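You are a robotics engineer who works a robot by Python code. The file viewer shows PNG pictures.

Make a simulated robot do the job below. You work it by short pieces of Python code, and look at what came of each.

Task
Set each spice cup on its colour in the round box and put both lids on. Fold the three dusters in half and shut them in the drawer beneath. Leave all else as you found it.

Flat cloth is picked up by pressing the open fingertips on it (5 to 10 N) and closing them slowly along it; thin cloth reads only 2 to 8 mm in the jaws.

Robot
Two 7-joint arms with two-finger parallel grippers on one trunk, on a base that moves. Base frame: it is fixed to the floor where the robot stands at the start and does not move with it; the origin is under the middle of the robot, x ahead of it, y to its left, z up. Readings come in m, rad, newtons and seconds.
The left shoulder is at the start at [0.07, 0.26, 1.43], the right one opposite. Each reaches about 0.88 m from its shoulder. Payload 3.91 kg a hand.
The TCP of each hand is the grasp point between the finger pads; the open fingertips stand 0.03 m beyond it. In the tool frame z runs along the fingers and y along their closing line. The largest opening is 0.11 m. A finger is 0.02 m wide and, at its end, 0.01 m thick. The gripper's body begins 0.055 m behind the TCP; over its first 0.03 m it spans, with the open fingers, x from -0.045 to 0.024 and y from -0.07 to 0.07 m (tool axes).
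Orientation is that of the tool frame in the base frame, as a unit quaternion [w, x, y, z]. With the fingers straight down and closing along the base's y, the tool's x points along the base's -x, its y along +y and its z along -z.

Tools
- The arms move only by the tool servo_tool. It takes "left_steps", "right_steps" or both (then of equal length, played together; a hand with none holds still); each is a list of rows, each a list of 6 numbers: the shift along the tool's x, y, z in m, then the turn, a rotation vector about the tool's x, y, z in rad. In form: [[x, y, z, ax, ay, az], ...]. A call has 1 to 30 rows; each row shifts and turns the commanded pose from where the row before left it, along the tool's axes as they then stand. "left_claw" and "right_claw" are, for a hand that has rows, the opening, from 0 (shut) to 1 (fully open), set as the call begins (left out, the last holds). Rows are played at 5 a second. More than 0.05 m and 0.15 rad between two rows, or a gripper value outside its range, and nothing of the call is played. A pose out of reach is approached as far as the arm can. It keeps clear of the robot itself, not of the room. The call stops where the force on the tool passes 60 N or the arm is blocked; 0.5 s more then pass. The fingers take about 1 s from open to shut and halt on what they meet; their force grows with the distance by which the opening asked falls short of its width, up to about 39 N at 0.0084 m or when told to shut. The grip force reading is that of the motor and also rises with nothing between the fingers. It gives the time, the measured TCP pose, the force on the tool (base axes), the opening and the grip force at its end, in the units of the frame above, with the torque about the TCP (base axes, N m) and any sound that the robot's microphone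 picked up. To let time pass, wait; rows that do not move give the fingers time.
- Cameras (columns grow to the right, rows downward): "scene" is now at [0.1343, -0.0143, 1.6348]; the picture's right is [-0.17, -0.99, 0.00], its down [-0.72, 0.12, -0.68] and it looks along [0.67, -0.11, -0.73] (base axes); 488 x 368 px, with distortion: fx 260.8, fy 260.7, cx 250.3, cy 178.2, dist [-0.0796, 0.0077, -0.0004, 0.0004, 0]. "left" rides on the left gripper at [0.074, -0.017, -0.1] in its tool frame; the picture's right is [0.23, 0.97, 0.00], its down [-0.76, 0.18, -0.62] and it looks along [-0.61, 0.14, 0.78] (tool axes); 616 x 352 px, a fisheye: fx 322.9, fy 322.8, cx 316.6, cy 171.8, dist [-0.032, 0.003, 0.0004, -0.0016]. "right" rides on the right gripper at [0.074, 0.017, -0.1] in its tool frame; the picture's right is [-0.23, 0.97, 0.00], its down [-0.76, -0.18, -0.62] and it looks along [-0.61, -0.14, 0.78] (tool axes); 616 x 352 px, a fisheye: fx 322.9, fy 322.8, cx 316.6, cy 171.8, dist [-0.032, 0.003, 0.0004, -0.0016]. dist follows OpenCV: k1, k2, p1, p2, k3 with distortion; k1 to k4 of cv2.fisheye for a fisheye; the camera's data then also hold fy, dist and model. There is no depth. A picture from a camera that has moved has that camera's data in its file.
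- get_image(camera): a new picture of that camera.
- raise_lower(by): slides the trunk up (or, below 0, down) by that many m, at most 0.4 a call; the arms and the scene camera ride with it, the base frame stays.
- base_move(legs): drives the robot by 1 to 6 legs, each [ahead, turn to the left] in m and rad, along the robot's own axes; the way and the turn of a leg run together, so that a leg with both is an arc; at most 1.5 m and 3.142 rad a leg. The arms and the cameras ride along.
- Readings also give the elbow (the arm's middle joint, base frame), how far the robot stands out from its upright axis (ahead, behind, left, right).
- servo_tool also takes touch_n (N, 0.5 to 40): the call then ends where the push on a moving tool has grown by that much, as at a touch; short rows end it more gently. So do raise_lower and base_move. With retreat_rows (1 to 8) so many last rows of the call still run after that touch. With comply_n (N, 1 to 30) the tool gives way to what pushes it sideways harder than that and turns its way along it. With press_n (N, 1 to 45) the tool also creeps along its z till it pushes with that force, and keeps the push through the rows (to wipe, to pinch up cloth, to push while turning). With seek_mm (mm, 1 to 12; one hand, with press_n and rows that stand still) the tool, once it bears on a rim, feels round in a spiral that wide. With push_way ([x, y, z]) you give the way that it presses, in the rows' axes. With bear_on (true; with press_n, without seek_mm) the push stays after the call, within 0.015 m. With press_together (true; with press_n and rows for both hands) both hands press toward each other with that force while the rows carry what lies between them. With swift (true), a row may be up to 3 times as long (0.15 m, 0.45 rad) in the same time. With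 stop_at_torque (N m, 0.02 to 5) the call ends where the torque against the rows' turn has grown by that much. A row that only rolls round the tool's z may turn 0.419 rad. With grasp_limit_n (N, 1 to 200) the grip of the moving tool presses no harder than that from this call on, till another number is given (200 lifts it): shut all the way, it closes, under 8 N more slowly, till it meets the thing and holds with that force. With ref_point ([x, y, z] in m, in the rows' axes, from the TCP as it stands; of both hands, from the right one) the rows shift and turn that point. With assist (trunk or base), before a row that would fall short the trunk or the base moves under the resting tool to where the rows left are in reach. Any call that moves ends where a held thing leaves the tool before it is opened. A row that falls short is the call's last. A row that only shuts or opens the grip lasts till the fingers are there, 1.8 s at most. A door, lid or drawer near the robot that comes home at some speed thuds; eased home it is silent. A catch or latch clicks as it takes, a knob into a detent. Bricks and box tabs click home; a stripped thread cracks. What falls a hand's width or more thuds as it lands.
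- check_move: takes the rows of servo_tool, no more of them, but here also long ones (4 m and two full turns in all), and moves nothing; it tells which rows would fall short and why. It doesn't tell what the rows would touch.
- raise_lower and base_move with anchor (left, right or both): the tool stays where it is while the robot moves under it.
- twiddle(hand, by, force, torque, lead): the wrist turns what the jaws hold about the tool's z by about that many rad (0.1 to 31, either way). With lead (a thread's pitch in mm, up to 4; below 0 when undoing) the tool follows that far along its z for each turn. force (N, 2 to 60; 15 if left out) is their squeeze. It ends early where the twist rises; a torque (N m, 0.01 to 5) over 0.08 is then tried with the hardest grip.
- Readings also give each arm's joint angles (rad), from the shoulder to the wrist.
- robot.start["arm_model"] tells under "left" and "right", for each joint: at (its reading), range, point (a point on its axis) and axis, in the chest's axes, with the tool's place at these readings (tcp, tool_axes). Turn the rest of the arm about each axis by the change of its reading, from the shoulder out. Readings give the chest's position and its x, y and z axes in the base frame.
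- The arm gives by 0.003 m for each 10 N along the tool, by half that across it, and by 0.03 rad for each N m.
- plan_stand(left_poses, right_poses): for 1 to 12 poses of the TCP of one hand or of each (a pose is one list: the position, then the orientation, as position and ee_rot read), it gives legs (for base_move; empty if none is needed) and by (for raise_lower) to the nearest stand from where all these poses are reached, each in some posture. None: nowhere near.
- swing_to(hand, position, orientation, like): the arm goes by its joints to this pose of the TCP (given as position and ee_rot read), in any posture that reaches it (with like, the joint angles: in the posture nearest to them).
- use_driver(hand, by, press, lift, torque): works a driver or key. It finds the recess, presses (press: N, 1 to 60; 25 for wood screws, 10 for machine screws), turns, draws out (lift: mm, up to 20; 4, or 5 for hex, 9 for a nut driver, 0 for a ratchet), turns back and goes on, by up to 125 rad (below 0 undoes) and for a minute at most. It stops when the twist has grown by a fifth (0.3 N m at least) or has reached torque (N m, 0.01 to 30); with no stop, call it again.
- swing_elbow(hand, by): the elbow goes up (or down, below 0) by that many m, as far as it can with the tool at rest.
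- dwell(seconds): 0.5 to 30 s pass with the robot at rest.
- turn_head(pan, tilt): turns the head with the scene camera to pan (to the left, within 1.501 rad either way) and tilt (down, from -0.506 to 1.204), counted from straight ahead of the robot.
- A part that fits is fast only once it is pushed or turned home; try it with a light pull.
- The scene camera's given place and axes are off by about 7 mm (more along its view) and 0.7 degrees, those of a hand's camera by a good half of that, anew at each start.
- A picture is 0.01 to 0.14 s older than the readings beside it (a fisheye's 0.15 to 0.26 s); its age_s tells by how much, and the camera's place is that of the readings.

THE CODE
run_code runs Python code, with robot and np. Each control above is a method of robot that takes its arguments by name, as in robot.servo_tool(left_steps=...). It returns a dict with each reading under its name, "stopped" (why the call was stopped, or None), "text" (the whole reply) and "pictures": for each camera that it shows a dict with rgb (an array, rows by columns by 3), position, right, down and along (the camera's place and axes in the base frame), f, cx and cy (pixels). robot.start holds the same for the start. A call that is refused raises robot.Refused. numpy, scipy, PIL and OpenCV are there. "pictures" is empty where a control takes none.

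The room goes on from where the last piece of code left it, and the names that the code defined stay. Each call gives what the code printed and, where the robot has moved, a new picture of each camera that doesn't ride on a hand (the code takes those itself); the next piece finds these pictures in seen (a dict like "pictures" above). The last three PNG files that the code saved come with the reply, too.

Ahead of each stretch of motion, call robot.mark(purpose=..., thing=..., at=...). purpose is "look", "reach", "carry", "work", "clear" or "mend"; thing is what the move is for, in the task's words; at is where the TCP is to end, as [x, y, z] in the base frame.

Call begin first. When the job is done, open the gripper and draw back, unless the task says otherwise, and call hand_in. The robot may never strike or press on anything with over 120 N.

Request:
begin()

```text
The code runs in /workdir/runs/start0.
time: 0.0
left_position: [0.5216, 0.2805, 0.9404]
left_ee_rot: [0.0, 0.0, 1.0, 0.0]
left_ft_force: [0.0, 0.0, 0.0]
left_ft_torque: [0.0, 0.0, 0.0]
left_grip_width: 0.11
left_gripper_force: 0.1
left_joint angles: [0.36, -0.08, 0.328, 1.48, -0.696, -1.864, 0.393]
left_elbow: [0.23, 0.24, 1.086]
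right_position: [0.431, -0.1519, 0.8569]
right_ee_rot: [0.0, 0.0, 1.0, 0.0]
right_ft_force: [0.0, 0.0, 0.0]
right_ft_torque: [0.0, 0.0, 0.0]
right_grip_width: 0.11
right_gripper_force: 0.1
right_joint angles: [0.089, -0.026, -0.29, 1.55, 0.0, -1.642, 0.291]
right_elbow: [0.133, -0.241, 1.056]
trunk travel left (down, up): [-0.94, 0.0]
robot x, y, heading: [0.0006, -0.0044, -0.001]
stands out: [0.57, 0.28, 0.36, 0.32]
chest position: [0.0002, 0.0, 1.4299]
chest axes: [[1.0, 0.0, -0.0001], [0.0, 1.0, 0.0], [0.0001, 0.0, 1.0]]
head pan, tilt: [-0.169, 0.819]
at 0 s; pictures: scene
```

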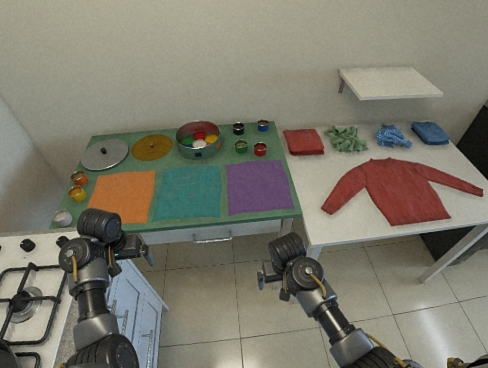

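```python
import numpy as np, cv2, json
from PIL import Image
print(robot.start.keys())
for k,v in robot.start.items():
    if k not in ('pictures','text'): print(k, v)
p=robot.start['pictures']['scene']
print({k:v for k,v in p.items() if k!='rgb'})
def save(p,name,scale=2,crop=None):
    im=p['rgb'] if isinstance(p,dict) else p
    if crop is not None:
        x0,y0,x1,y1=crop; im=im[y0:y1,x0:x1]
    im=cv2.resize(np.ascontiguousarray(im),None,fx=scale,fy=scale,interpolation=cv2.INTER_CUBIC)
    Image.fromarray(im).save(name)
save(p,'s0.png',5,(40,105,310,260))
l=robot.get_image(camera='left'); r=robot.get_image(camera='right')
print(l.keys(), l['text'])
save(l['pictures']['left'],'l0.png',2); save(r['pictures']['right'],'r0.png',2)
```

```text
dict_keys(['stopped', 'text', 'time', 'left_position', 'left_ee_rot', 'left_ft_force', 'left_ft_torque', 'left_grip_width', 'left_gripper_force', 'left_joint angles', 'left_elbow', 'right_position', 'right_ee_rot', 'right_ft_force', 'right_ft_torque', 'right_grip_width', 'right_gripper_force', 'right_joint angles', 'right_elbow', 'trunk travel left (down, up)', 'robot x, y, heading', 'stands out', 'chest position', 'chest axes', 'head pan, tilt', 'pictures', 'arm_model'])
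stopped None
time 0.0
left_position [0.5216, 0.2805, 0.9404]
left_ee_rot [0.0, 0.0, 1.0, 0.0]
left_ft_force [0.0, 0.0, 0.0]
left_ft_torque [0.0, 0.0, 0.0]
left_grip_width 0.11
left_gripper_force 0.1
left_joint angles [0.36, -0.08, 0.328, 1.48, -0.696, -1.864, 0.393]
left_elbow [0.23, 0.24, 1.086]
right_position [0.431, -0.1519, 0.8569]
right_ee_rot [0.0, 0.0, 1.0, 0.0]
right_ft_force [0.0, 0.0, 0.0]
right_ft_torque [0.0, 0.0, 0.0]
right_grip_width 0.11
right_gripper_force 0.1
right_joint angles [0.089, -0.026, -0.29, 1.55, 0.0, -1.642, 0.291]
right_elbow [0.133, -0.241, 1.056]
trunk travel left (down, up) [-0.94, 0.0]
robot x, y, heading [0.0006, -0.0044, -0.001]
stands out [0.57, 0.28, 0.36, 0.32]
chest position [0.0002, 0.0, 1.4299]
chest axes [[1.0, 0.0, -0.0001], [0.0, 1.0, 0.0], [0.0001, 0.0, 1.0]]
head pan, tilt [-0.169, 0.819]
arm_model {'left': {'at': [0.35884, -0.08081, 0.32812, 1.47969, -0.69656, -1.86366, 0.392], 'range': [[-1.15192, 2.96706], [-0.40143, 2.56563], [-2.56563, 2.56563], [0.03491, 2.51327], [-1.46608, 1.46608], [-2.00713, 2.00713], [-3.00197, 3.00197]], 'point': [[0.0698, 0.1877, 0.0001], [0.0698, 0.2601, 0.0001], [0.1096, 0.2509, -0.1058], [0.2301, 0.2395, -0.3435], [0.4527, 0.3087, -0.3217], [0.5213, 0.2803, -0.2993], [0.5213, 0.2804, -0.3543]], 'axis': [[0.0, -1.0, 0.0], [0.9363, 0.0, 0.3513], [-0.3501, 0.0807, 0.9332], [0.2749, -0.9436, 0.1847], [-0.2672, 0.1096, 0.9574], [-0.3816, -0.9243, -0.0007], [-0.0003, -0.0007, 1.0]], 'slides': [False, False, False, False, False, False, False], 'tcp': [0.5213, 0.2805, -0.4893], 'tool_axes': [[-1.0, -0.0005, -0.0003], [-0.0005, 1.0, 0.0007], [0.0003, 0.0007, -1.0]]}, 'right': {'at': [0.08849, -0.02688, -0.28972, 1.54915, 0.00035, -1.64201, 0.2913], 'range': [[-1.15192, 2.96706], [-0.40143, 2.56563], [-2.56563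, 2.56563], [0.03491, 2.51327], [-1.46608, 1.46608], [-2.00713, 2.00713], [-3.00197, 3.00197]], 'point': [[0.0698, -0.1878, 0.0001], [0.0698, -0.2602, 0.0001], [0.0799, -0.2571, -0.113], [0.1329, -0.2412, -0.3738], [0.3567, -0.1741, -0.3883], [0.4308, -0.152, -0.3828], [0.4308, -0.152, -0.4378]], 'axis': [[0.0, -1.0, 0.0], [-0.9961, 0.0, -0.0885], [0.0885, 0.0269, -0.9957], [0.2868, -0.958, -0.0004], [0.0678, 0.0207, -0.9975], [0.2865, -0.9581, -0.0004], [-0.0004, 0.0003, -1.0]], 'slides': [False, False, False, False, False, False, False], 'tcp': [0.4308, -0.1519, -0.5728], 'tool_axes': [[-1.0, 0.0007, 0.0004], [0.0007, 1.0, 0.0003], [-0.0004, 0.0003, -1.0]]}}
{'position': array([ 0.1343, -0.0143,  1.6348]), 'right': array([-1.679e-01, -9.858e-01,  1.000e-04]), 'down': array([-0.7199,  0.1226, -0.6831]), 'along': array([ 0.6734, -0.1147, -0.7303]), 'f': 260.8, 'cx': 250.3, 'cy': 178.2, 'fy': 260.7, 'dist': array([-0.0796,  0.0077, -0.0004,  0.0004,  0.    ]), 'model': 'radial', 'age_s': 0.036}
dict_keys(['stopped', 'text', 'taken', 'pictures']) taken
at 0 s; pictures: s0.png, l0.png, r0.png
```

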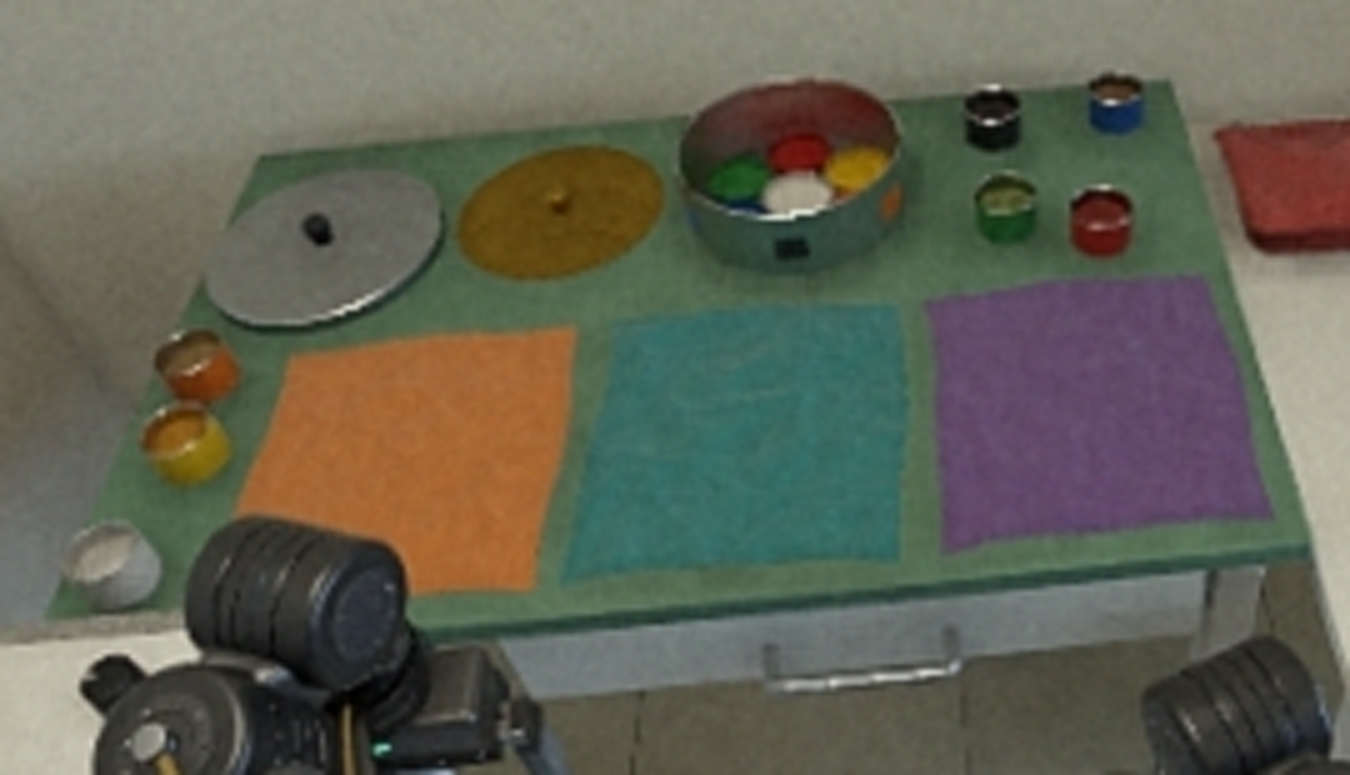

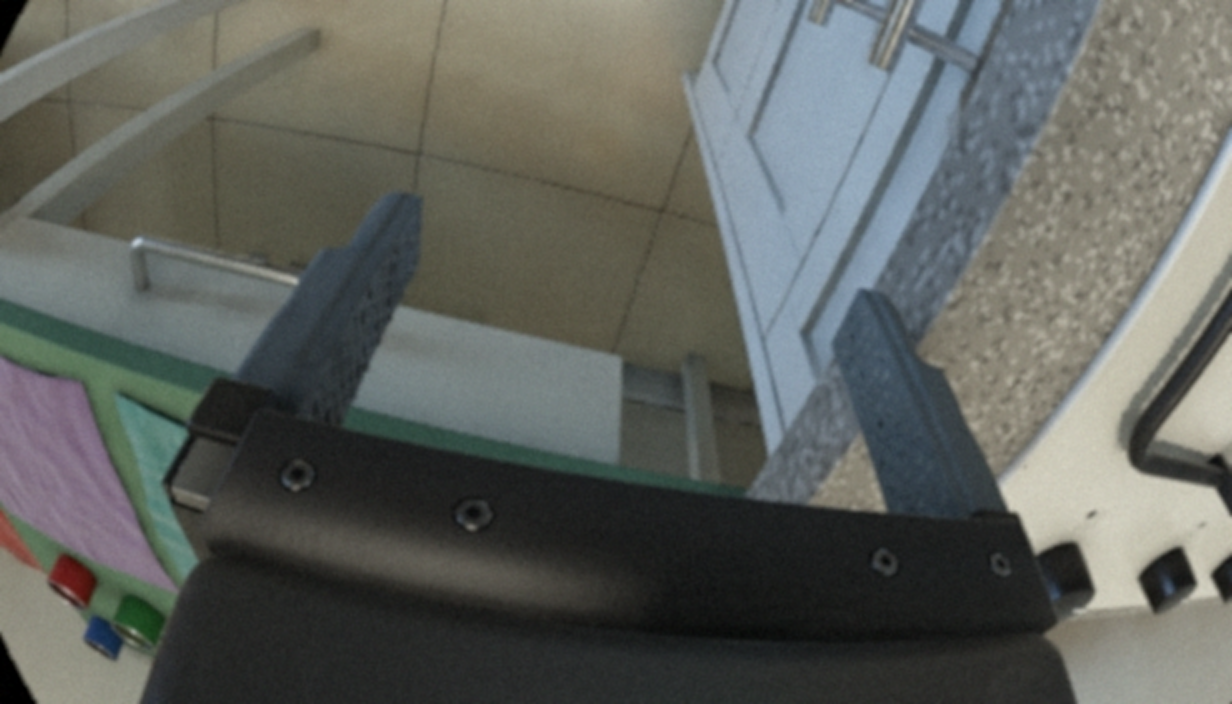

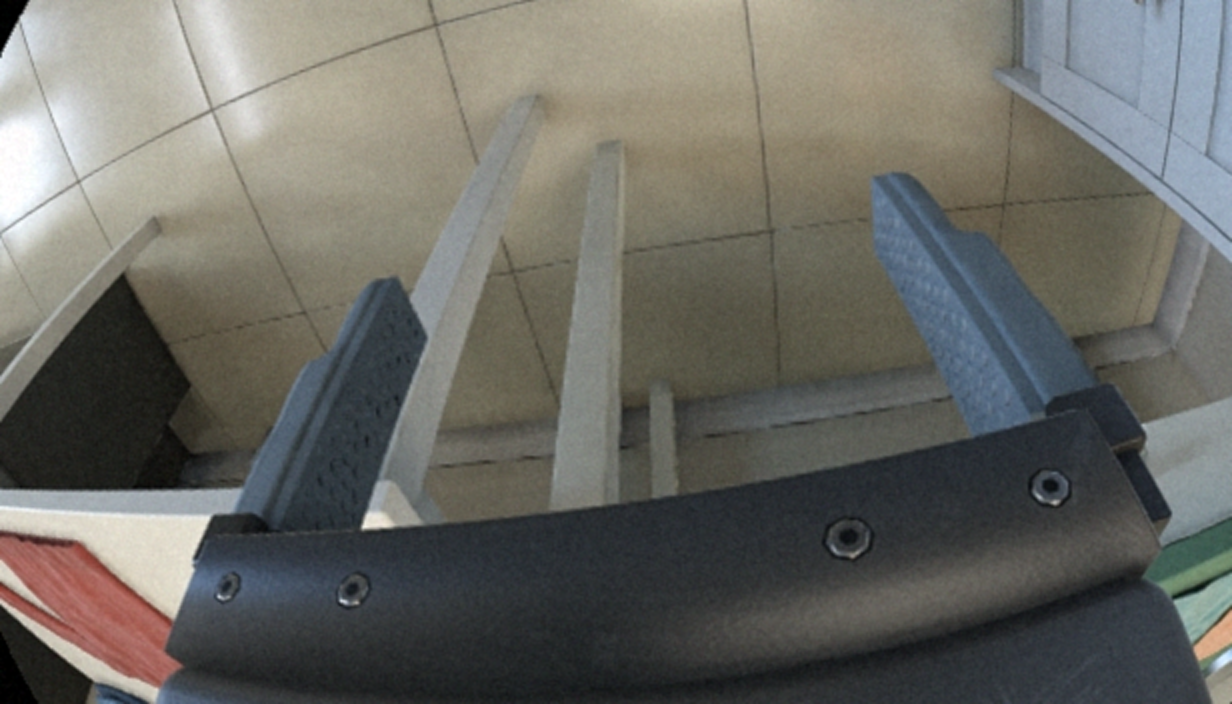

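```python
from scipy.spatial.transform import Rotation as Rot
def K(p): return np.array([[p['f'],0,p['cx']],[0,p.get('fy',p['f']),p['cy']],[0,0,1.]])
def Rcam(p): return np.stack([p['right'],p['down'],p['along']],1).astype(float)
def ray(p,uv):
    uv=np.array(uv,float).reshape(-1,1,2)
    if p['model']=='radial':
        n=cv2.undistortPointsIter(uv,K(p),np.array(p['dist'],float),None,None,(3,100,1e-10)).reshape(-1,2)
        d=np.c_[n,np.ones(len(n))]
    else:
        m=(uv.reshape(-1,2)-[p['cx'],p['cy']])/[p['f'],p['fy']]
        td=np.linalg.norm(m,axis=1); th=td.copy(); k=p['dist']
        for i in range(30):
            f=th*(1+k[0]*th**2+k[1]*th**4+k[2]*th**6+k[3]*th**8)-td
            g=1+3*k[0]*th**2+5*k[1]*th**4+7*k[2]*th**6+9*k[3]*th**8
            th-=f/g
        d=np.c_[m/np.maximum(td,1e-9)[:,None]*np.sin(th)[:,None],np.cos(th)]
    d=d@Rcam(p).T
    return d/np.linalg.norm(d,axis=1,keepdims=True)
def proj(p,X):
    X=np.array(X,float).reshape(-1,3); c=(X-p['position'])@Rcam(p)
    if p['model']=='radial':
        uv,_=cv2.projectPoints(c.reshape(-1,1,3),np.zeros(3),np.zeros(3),K(p),np.array(p['dist'],float)); return uv.reshape(-1,2)
    r=np.linalg.norm(c[:,:2],axis=1); th=np.arctan2(r,c[:,2]); k=p['dist']
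    td=th*(1+k[0]*th**2+k[1]*th**4+k[2]*th**6+k[3]*th**8)
    return c[:,:2]/np.maximum(r,1e-9)[:,None]*td[:,None]*[p['f'],p['fy']]+[p['cx'],p['cy']]
def onz(p,uv,z):
    d=ray(p,uv); t=(z-p['position'][2])/d[:,2]
    return p['position']+d*t[:,None]
def tri(obs):
    A=np.zeros((3,3));b=np.zeros(3);L=[]
    for p,uv in obs:
        d=ray(p,uv)[0]; M=np.eye(3)-np.outer(d,d); A+=M;b+=M@p['position'];L.append((M,p['position']))
    X=np.linalg.solve(A,b)
    return X,[round(float(np.linalg.norm(M@(X-o))),4) for M,o in L]
np.set_printoptions(precision=4,suppress=True,linewidth=160)
S0=robot.start['pictures']['scene']; L0=l['pictures']['left']; R0=r['pictures']['right']
print({k:v for k,v in L0.items() if k!='rgb'})
sc=lambda x,y:((x+.5)/5-.5+40,(y+.5)/5-.5+105)
h=lambda x,y:((x+.5)/2-.5,(y+.5)/2-.5)
print('red cup',tri([(S0,sc(1101,222)),(L0,h(72,580))]))
print('green cup',tri([(S0,sc(1006,210)),(L0,h(138,620))]))
print('blue cup',tri([(S0,sc(1116,104)),(L0,h(102,637))]))
print('teal corner',tri([(S0,sc(900,560)),(L0,h(118,395))]))
print('purple corner',tri([(S0,sc(945,553)),(L0,h(80,382))]))
print('handle r',tri([(S0,sc(958,664)),(L0,h(136,243))]))
print('floor',tri([(R0,h(771,231)),(L0,h(420,153))]))
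```

```text
{'position': array([0.4483, 0.2632, 1.0418]), 'right': array([-0.228 ,  0.9736,  0.0006]), 'down': array([0.7612, 0.1779, 0.6236]), 'along': array([ 0.607 ,  0.1426, -0.7818]), 'f': 322.9, 'cx': 316.6, 'cy': 171.8, 'fy': 322.8, 'dist': array([-0.032 ,  0.003 ,  0.0004, -0.0016]), 'model': 'fisheye', 'age_s': 0.172}
red cup (array([ 1.0376, -0.2098,  0.8503]), [0.0045, 0.0045])
green cup (array([ 1.0677, -0.1251,  0.8516]), [0.0046, 0.0046])
blue cup (array([ 1.2117, -0.2592,  0.854 ]), [0.0045, 0.0045])
teal corner (array([0.7109, 0.0078, 0.8306]), [0.0077, 0.0077])
purple corner (array([ 0.7101, -0.0267,  0.8315]), [0.0069, 0.0069])
handle r (array([ 0.6681, -0.0279,  0.7387]), [0.0056, 0.0056])
floor (array([ 0.9316, -0.0214, -0.0267]), [0.0015, 0.0015])
at 0 s; pictures: none, as the robot has not moved
```

```python
Z=0.83
pts={'tab FL':(48,615),'tab FR':(1310,545),'tab BL':(262,157),'tab BR':(1170,82),
'or BL':(290,355),'or BR':(577,326),'or FR':(535,589),'or left':(238,510),
'te BL':(618,322),'te BR':(897,305),'te FR':(900,560),'te FL':(562,582),
'pu BL':(926,300),'pu BR':(1206,277),'pu FR':(1273,517),'pu FL':(945,553),
'lid1 knob':(320,243),'lid2 knob':(560,210),'lid1 L':(203,285),'lid1 R':(443,215),'lid2 L':(458,225),'lid2 R':(664,195),
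'red spot':(800,153),'green spot':(742,177),'white spot':(798,195),'yellow spot':(858,168),'box front':(795,272)}
for k,v in pts.items(): print(k,onz(S0,sc(*v),Z)[0])
for k,v in {'white':(105,548),'yellow':(180,428),'orange':(192,352),'black':(993,101),'blue':(1116,88),'green':(1006,190),'red':(1102,203)}.items(): print(k,onz(S0,sc(*v),Z+0.04)[0])
for z in (0.9,0.92,0.94):
  print([onz(S0,sc(*v),z)[0] for v in [(680,160),(902,140),(795,216),(795,78)]])
save(S0,'s0.png',3)
save(S0,'s1.png',10,(165,110,280,170))
```

```text
tab FL [0.7522 0.6472 0.83  ]
tab FR [ 0.664  -0.3004  0.83  ]
tab BL [1.3086 0.6172 0.83  ]
tab BR [ 1.2683 -0.3337  0.83  ]
or BL [1.0041 0.5177 0.83  ]
or BR [0.9968 0.2649 0.83  ]
or FR [0.72   0.2748 0.83  ]
or left [0.8328 0.5211 0.83  ]
te BL [0.9956 0.2288 0.83  ]
te BR [ 0.9751 -0.0168  0.83  ]
te FR [0.7025 0.0049 0.83  ]
te FL [0.7232 0.2552 0.83  ]
pu BL [ 0.9771 -0.0428  0.83  ]
pu BR [ 0.9645 -0.2958  0.83  ]
pu FR [ 0.6941 -0.2801  0.83  ]
pu FL [ 0.7032 -0.0289  0.83  ]
lid1 knob [1.1553 0.5236 0.83  ]
lid2 knob [1.1627 0.2948 0.83  ]
lid1 L [1.114  0.6246 0.83  ]
lid1 R [1.176  0.4091 0.83  ]
lid2 L [1.1578 0.392  0.83  ]
lid2 R [1.1677 0.1948 0.83  ]
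red spot [1.211  0.0609 0.83  ]
green spot [1.1823 0.119  0.83  ]
white spot [1.1445 0.065  0.83  ]
yellow spot [1.1765 0.0047 0.83  ]
box front [1.034  0.0714 0.83  ]
white [0.7771 0.5895 0.87  ]
yellow [0.8916 0.5644 0.87  ]
orange [0.9794 0.5788 0.87  ]
black [ 1.2093 -0.1361  0.87  ]
blue [ 1.2106 -0.2616  0.87  ]
green [ 1.0685 -0.129   0.87  ]
red [ 1.0353 -0.2126  0.87  ]
[array([1.1266, 0.1639, 0.9   ]), array([ 1.1206, -0.0399,  0.9   ]), array([1.0282, 0.0617, 0.9   ]), array([1.2394, 0.0553, 0.9   ])]
[array([1.0996, 0.1591, 0.92  ]), array([ 1.0937, -0.0392,  0.92  ]), array([1.0038, 0.0596, 0.92  ]), array([1.2093, 0.0534, 0.92  ])]
[array([1.0725, 0.1542, 0.94  ]), array([ 1.0669, -0.0385,  0.94  ]), array([0.9795, 0.0575, 0.94  ]), array([1.1792, 0.0515, 0.94  ])]
at 0 s; pictures: s0.png, s1.png
```

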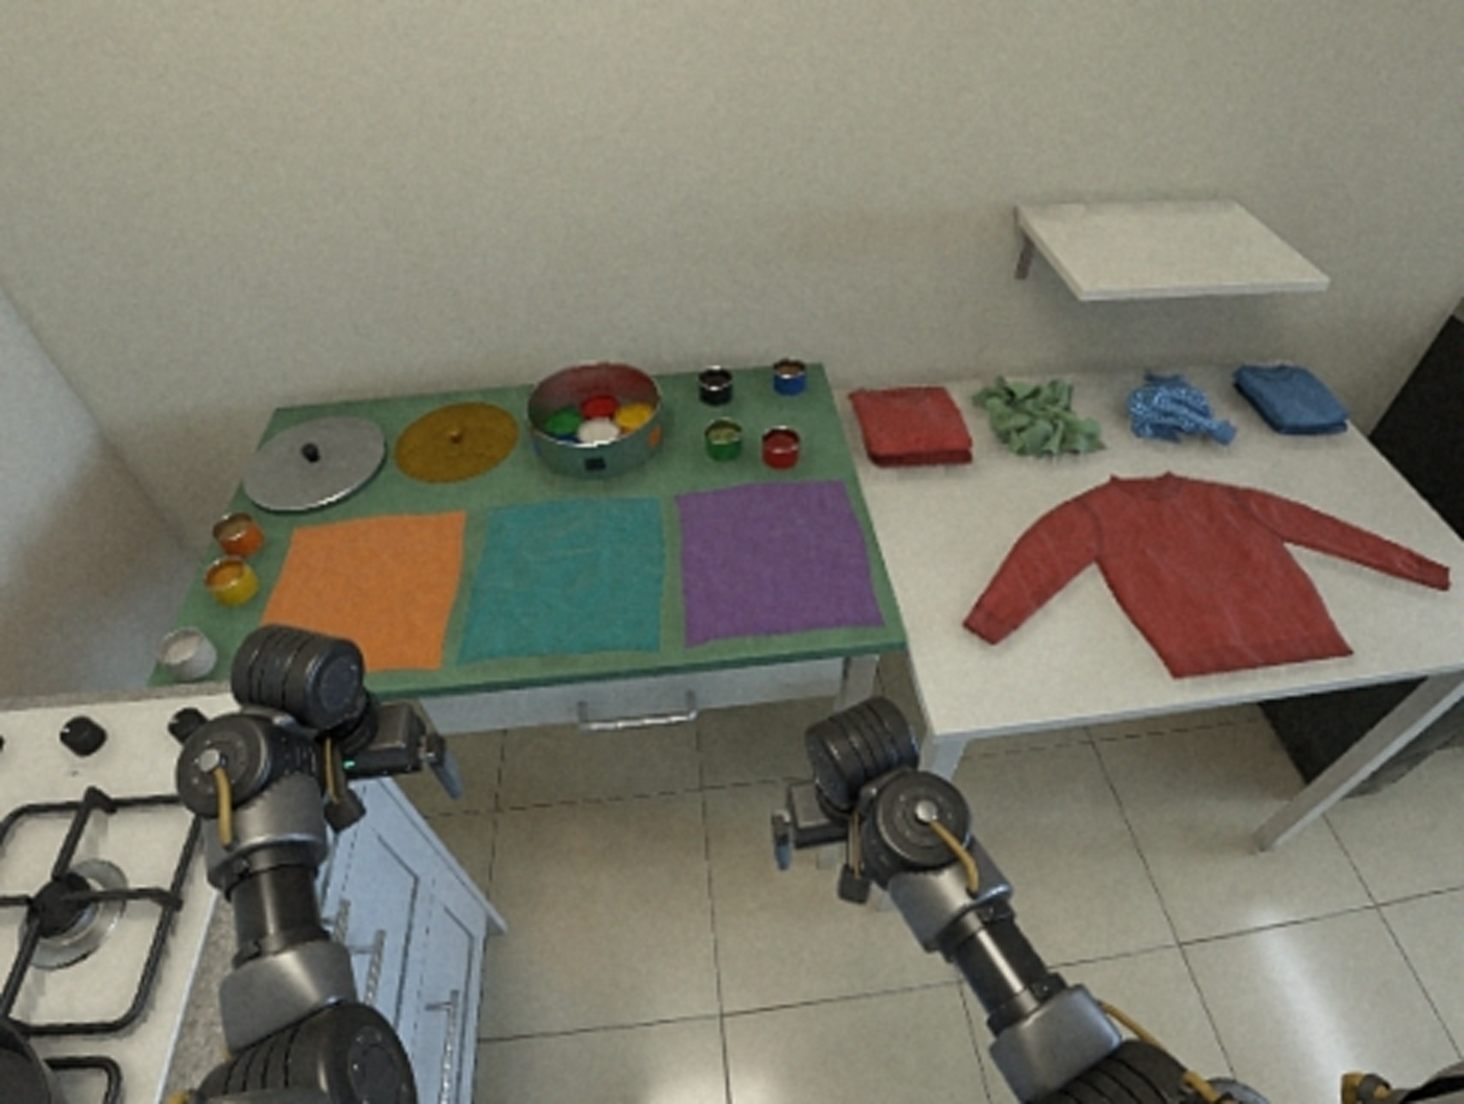

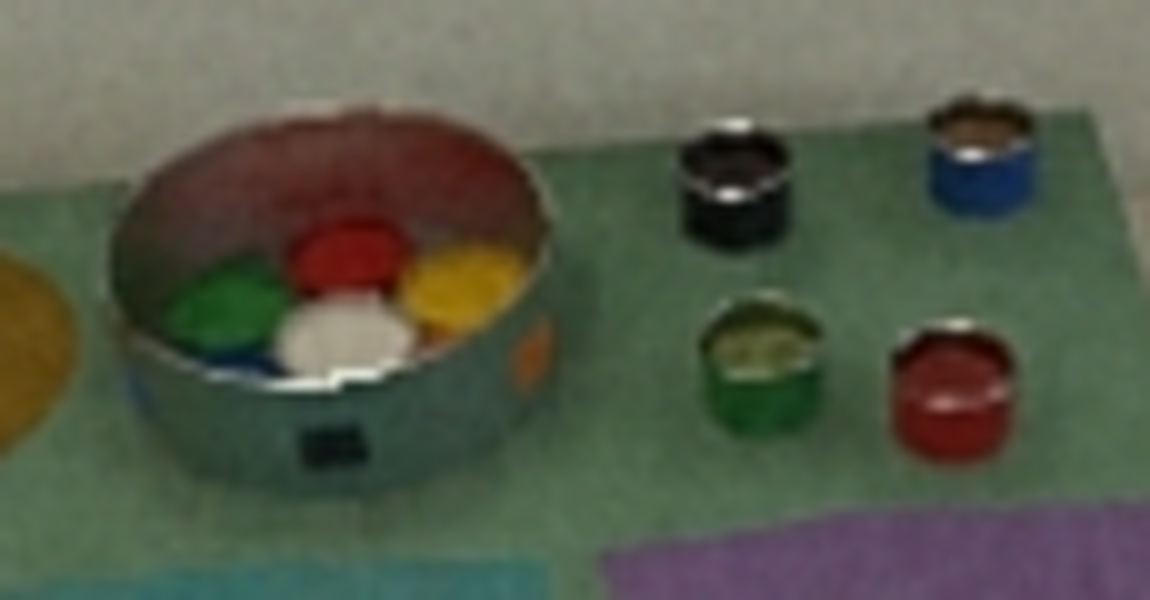

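```python
s3=lambda x,y:((x+.5)/3-.5,(y+.5)/3-.5)
print('cab corner',tri([(L0,h(685,75)),(R0,h(995,72)),(S0,s3(507,930))]))
print('leg green FR',tri([(L0,h(312,38)),(R0,h(611,145))]), onz(R0,h(611,145),0))
print('leg white FL',onz(R0,h(528,98),0))
print('leg green BR',onz(R0,h(661,385),0))
print('leg green BL',onz(L0,h(694,356),0))
for z in (0.84,0.87,0.9):
    print(z,'counter edge L0',onz(L0,[h(1100,5),h(930,340),h(815,500)],z))
    print(z,'counter edge S0',onz(S0,[s3(210,1100),s3(232,950),s3(150,686),s3(0,697)],z))
print('knobs',tri([(L0,h(1168,580)),(S0,s3(84,735))]),tri([(L0,h(1065,575)),(S0,s3(188,722))]))
down=[0,0,1,0]
print(robot.plan_stand(left_poses=[[1.19,0.06,0.88]+down,[1.15,0.52,0.87]+down,[0.78,0.59,0.88]+down],right_poses=[[1.21,-0.26,0.88]+down,[1.19,0.06,0.88]+down]))
print(robot.plan_stand(left_poses=[[1.19,0.06,0.88]+down]))
print(robot.plan_stand(right_poses=[[1.19,0.06,0.88]+down]))
```

```text
cab corner (array([ 0.6816,  0.4022, -0.0096]), [0.013, 0.0059, 0.0155])
leg green FR (array([ 0.7314, -0.2605, -0.0495]), [0.0084, 0.0084]) [[ 0.7048 -0.2521 -0.    ]]
leg white FL [[ 0.5959 -0.3561 -0.    ]]
leg green BR [[ 1.2156 -0.2788  0.    ]]
leg green BL [[1.2595 0.5839 0.    ]]
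0.84 counter edge L0 [[0.4136 0.4286 0.84  ]
 [0.5737 0.424  0.84  ]
 [0.6858 0.4173 0.84  ]]
0.84 counter edge S0 [[0.2796 0.4422 0.84  ]
 [0.409  0.4504 0.84  ]
 [0.7409 0.636  0.84  ]
 [0.7518 0.8357 0.84  ]]
0.87 counter edge L0 [[0.4188 0.404  0.87  ]
 [0.555  0.4001 0.87  ]
 [0.6505 0.3944 0.87  ]]
0.87 counter edge S0 [[0.2741 0.4249 0.87  ]
 [0.3986 0.4329 0.87  ]
 [0.718  0.6114 0.87  ]
 [0.7285 0.8036 0.87  ]]
0.9 counter edge L0 [[0.4239 0.3794 0.9   ]
 [0.5364 0.3762 0.9   ]
 [0.6152 0.3715 0.9   ]]
0.9 counter edge S0 [[0.2686 0.4077 0.9   ]
 [0.3883 0.4153 0.9   ]
 [0.6951 0.5869 0.9   ]
 [0.7052 0.7715 0.9   ]]
knobs (array([0.6236, 0.6145, 0.9317]), [0.0059, 0.0059]) (array([0.6204, 0.5042, 0.9292]), [0.0009, 0.0009])
{'stopped': None, 'text': 'legs: [[0.0, 0.11], [0.6792, 0.0], [0.0, -0.372]]\nby: -0.3', 'legs': [[0.0, 0.11], [0.6792, 0.0], [0.0, -0.372]], 'by': -0.3, 'pictures': {}}
{'stopped': None, 'text': 'legs: [[0.0, 0.124], [0.6047, 0.0], [0.0, -0.386]]\nby: -0.2', 'legs': [[0.0, 0.124], [0.6047, 0.0], [0.0, -0.386]], 'by': -0.2, 'pictures': {}}
{'stopped': None, 'text': 'legs: [[0.0, 0.141], [0.5303, 0.0], [0.0, 0.382]]\nby: -0.2', 'legs': [[0.0, 0.141], [0.5303, 0.0], [0.0, 0.382]], 'by': -0.2, 'pictures': {}}
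at 0 s; pictures: scene
```

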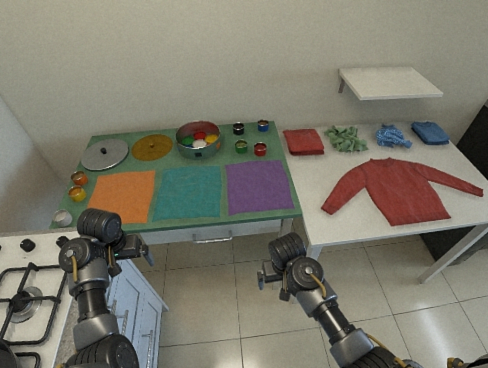

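```python
robot.mark(purpose="look",thing="the way to the table",at=[0.431,-0.152,0.857])
o=robot.turn_head(pan=0.0,tilt=1.2)
print(o['text'])
S1=robot.get_image(camera='scene')['pictures']['scene']
print({k:v for k,v in S1.items() if k!='rgb'})
save(S1,'s0.png',3)
```

```text
time: 1.2
left_position: [0.5216, 0.2805, 0.9404]
left_ee_rot: [0.0, 0.0, 1.0, 0.0]
left_ft_force: [0.0, 0.2, 0.0]
left_ft_torque: [-0.02, 0.0, 0.0]
left_grip_width: 0.11
left_gripper_force: 0.0
left_joint angles: [0.36, -0.08, 0.328, 1.48, -0.696, -1.864, 0.393]
left_elbow: [0.23, 0.24, 1.086]
right_position: [0.431, -0.1519, 0.8569]
right_ee_rot: [0.0, 0.0, 1.0, 0.0]
right_ft_force: [0.1, -0.2, -0.1]
right_ft_torque: [0.03, 0.01, 0.0]
right_grip_width: 0.11
right_gripper_force: 0.0
right_joint angles: [0.089, -0.026, -0.29, 1.55, 0.0, -1.642, 0.291]
right_elbow: [0.133, -0.241, 1.056]
trunk travel left (down, up): [-0.94, 0.0]
robot x, y, heading: [0.0006, -0.0044, -0.001]
stands out: [0.57, 0.28, 0.36, 0.32]
chest position: [0.0002, 0.0, 1.4299]
chest axes: [[1.0, 0.0, -0.0002], [0.0, 1.0, 0.0], [0.0002, 0.0, 1.0]]
head pan, tilt: [-0.002, 1.199]
{'position': array([ 0.1091, -0.    ,  1.6069]), 'right': array([-0.0015, -1.    ,  0.    ]), 'down': array([-0.9321,  0.0014, -0.3623]), 'along': array([ 0.3623, -0.0006, -0.9321]), 'f': 260.8, 'cx': 250.3, 'cy': 178.2, 'fy': 260.7, 'dist': array([-0.0796,  0.0077, -0.0004,  0.0004,  0.    ]), 'model': 'radial', 'age_s': 0.023}
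at 1 s; pictures: scene, s0.png
```

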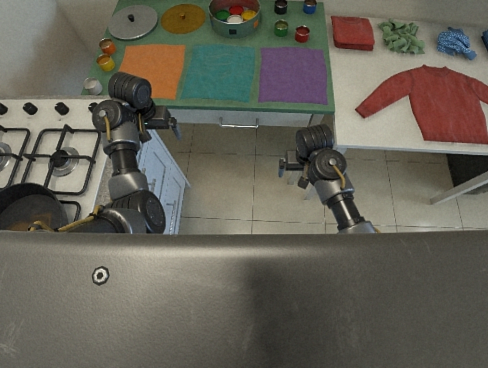

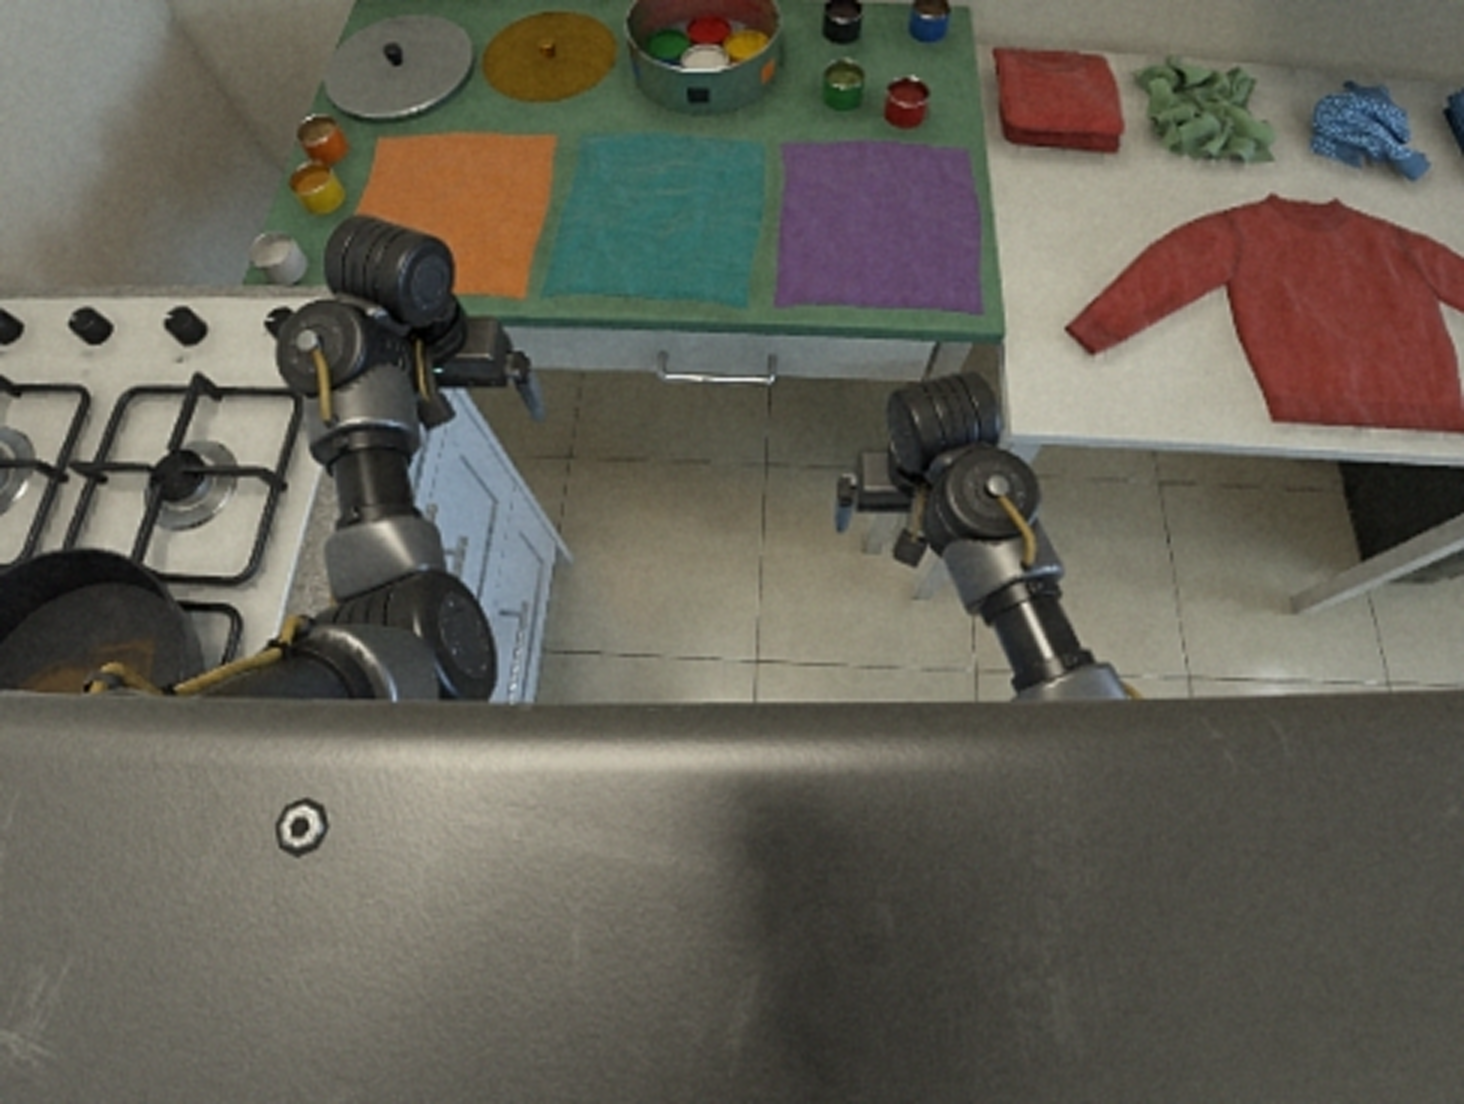

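```python
def q2R(q): return Rot.from_quat([q[1],q[2],q[3],q[0]])
def R2q(R):
    x,y,z,w=R.as_quat(); return [float(w),float(x),float(y),float(z)]
DOWN=q2R([0,0,1,0])
def ori(yaw=0,pitch=0,roll=0):
    # yaw about base z (deg); pitch>0: fingers point forward (about tool y); roll about tool x
    return Rot.from_euler('z',yaw,degrees=True)*Rot.from_euler('y',-pitch,degrees=True)*Rot.from_euler('x',roll,degrees=True)*DOWN
ST=dict(o)
def pose(hand): return np.array(ST[hand+'_position'],float), q2R(ST[hand+'_ee_rot'])
def rows_from(p0,R0,poses):
    rows=[]
    for p,R in poses:
        p=np.array(p,float)
        rows.append([float(v) for v in np.r_[R0.inv().apply(p-p0),(R0.inv()*R).as_rotvec()]]); p0,R0=p,R
    return rows
p0,R0_=pose('right')
for z in (0.8,1.0,1.15):
  for x in (0.25,0.2,0.15,0.1,0.05,0.0):
    c=robot.check_move(right_steps=rows_from(p0,R0_,[([0.3,-0.1,z],DOWN),([x,0,z],DOWN)]))
    print(z,x,c['text'].replace('\n',' | '))
print(c.keys())
```

```text
0.8 0.25 every row is in reach
0.8 0.2 every row is in reach
0.8 0.15 every row is in reach
0.8 0.1 every row is in reach
0.8 0.05 every row is in reach
0.8 0.0 right hand would fall short: row 2 (row 2: the arm would meet the robot's body; short by 0.041 m and 0.0 rad; no clear posture reaches the last pose from here; it does with the base -0.1 m ahead and 0.0 to the left; it does with the tool turned by [-0.367, 0.367, 0.0] rad about the base axes; with assist the robot looks for a place from which the rows are in reach)
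1.0 0.25 right hand would fall short: row 1, 2 (row 1: joint 6 at its end (1 is at the shoulder); short by 0.049 m and 0.0 rad; another posture of the arm reaches the last pose; with assist the robot looks for a place from which the rows are in reach)
1.0 0.2 right hand would fall short: row 1, 2 (row 1: joint 6 at its end (1 is at the shoulder); short by 0.049 m and 0.0 rad; another posture of the arm reaches the last pose; with assist the robot looks for a place from which the rows are in reach)
1.0 0.15 right hand would fall short: row 1, 2 (row 1: joint 6 at its end (1 is at the shoulder); short by 0.049 m and 0.0 rad; the last pose is in reach with the trunk moved by -0.7 m; with assist the robot looks for a place from which the rows are in reach)
1.0 0.1 right hand would fall short: row 1, 2 (row 1: joint 6 at its end (1 is at the shoulder); short by 0.049 m and 0.0 rad; the last pose is in reach with the trunk moved by -0.7 m; with assist the robot looks for a place from which the rows are in reach)
1.0 0.05 right hand would fall short: row 1, 2 (row 1: joint 6 at its end (1 is at the shoulder); short by 0.049 m and 0.0 rad; the last pose is in reach with the trunk moved by -0.7 m; with assist the robot looks for a place from which the rows are in reach)
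1.0 0.0 right hand would fall short: row 1, 2 (row 1: joint 6 at its end (1 is at the shoulder); short by 0.049 m and 0.0 rad; the last pose is in reach with the trunk moved by -0.7 m; with assist the robot looks for a place from which the rows are in reach)
1.15 0.25 right hand would fall short: row 1, 2 (row 1: joint 6 at its end (1 is at the shoulder); short by 0.206 m and 0.0 rad; another posture of the arm reaches the last pose; with assist the robot looks for a place from which the rows are in reach)
1.15 0.2 right hand would fall short: row 1, 2 (row 1: joint 6 at its end (1 is at the shoulder); short by 0.206 m and 0.0 rad; the last pose is in reach with the trunk moved by -0.55 m; with assist the robot looks for a place from which the rows are in reach)
1.15 0.15 right hand would fall short: row 1, 2 (row 1: joint 6 at its end (1 is at the shoulder); short by 0.206 m and 0.0 rad; the last pose is in reach with the trunk moved by -0.55 m; with assist the robot looks for a place from which the rows are in reach)
1.15 0.1 right hand would fall short: row 1, 2 (row 1: joint 6 at its end (1 is at the shoulder); short by 0.206 m and 0.0 rad; the last pose is in reach with the trunk moved by -0.55 m; with assist the robot looks for a place from which the rows are in reach)
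1.15 0.05 right hand would fall short: row 1, 2 (row 1: joint 6 at its end (1 is at the shoulder); short by 0.206 m and 0.0 rad; the last pose is in reach with the trunk moved by -0.55 m; with assist the robot looks for a place from which the rows are in reach)
1.15 0.0 right hand would fall short: row 1, 2 (row 1: joint 6 at its end (1 is at the shoulder); short by 0.206 m and 0.0 rad; the last pose is in reach with the trunk moved by -0.55 m; with assist the robot looks for a place from which the rows are in reach)
dict_keys(['stopped', 'text', 'right hand would fall short', 'pictures'])
at 1 s; pictures: scene
```

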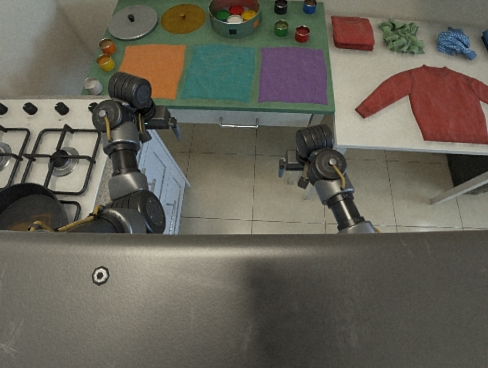

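```python
save(S1,'s0.png',8,(120,110,220,240))
save(L0,'l0.png',5,(330,0,616,200))
save(R0,'r0.png',5,(440,0,616,150))
print(onz(S1,[s3(572,560),s3(556,545),s3(537,700),s3(872,552),s3(922,597)],0))
print(onz(S1,[s3(1003,332),s3(520,318),s3(970,8),s3(355,0),s3(245,280)],0.83))
print(onz(S1,[s3(1012,437),s3(1460,455)],0.80))
```

```text
[[ 0.677   0.3925  0.    ]
 [ 0.712   0.4309  0.    ]
 [ 0.3715  0.4414  0.    ]
 [ 0.6947 -0.2639  0.    ]
 [ 0.5916 -0.366   0.    ]]
[[ 0.6734 -0.3029  0.83  ]
 [ 0.6946  0.2803  0.83  ]
 [ 1.2783 -0.3358  0.83  ]
 [ 1.3204  0.626   0.83  ]
 [ 0.7641  0.6502  0.83  ]]
[[ 0.5466 -0.3064  0.8   ]
 [ 0.5283 -0.8787  0.8   ]]
at 1 s; pictures: s0.png, l0.png, r0.png
```

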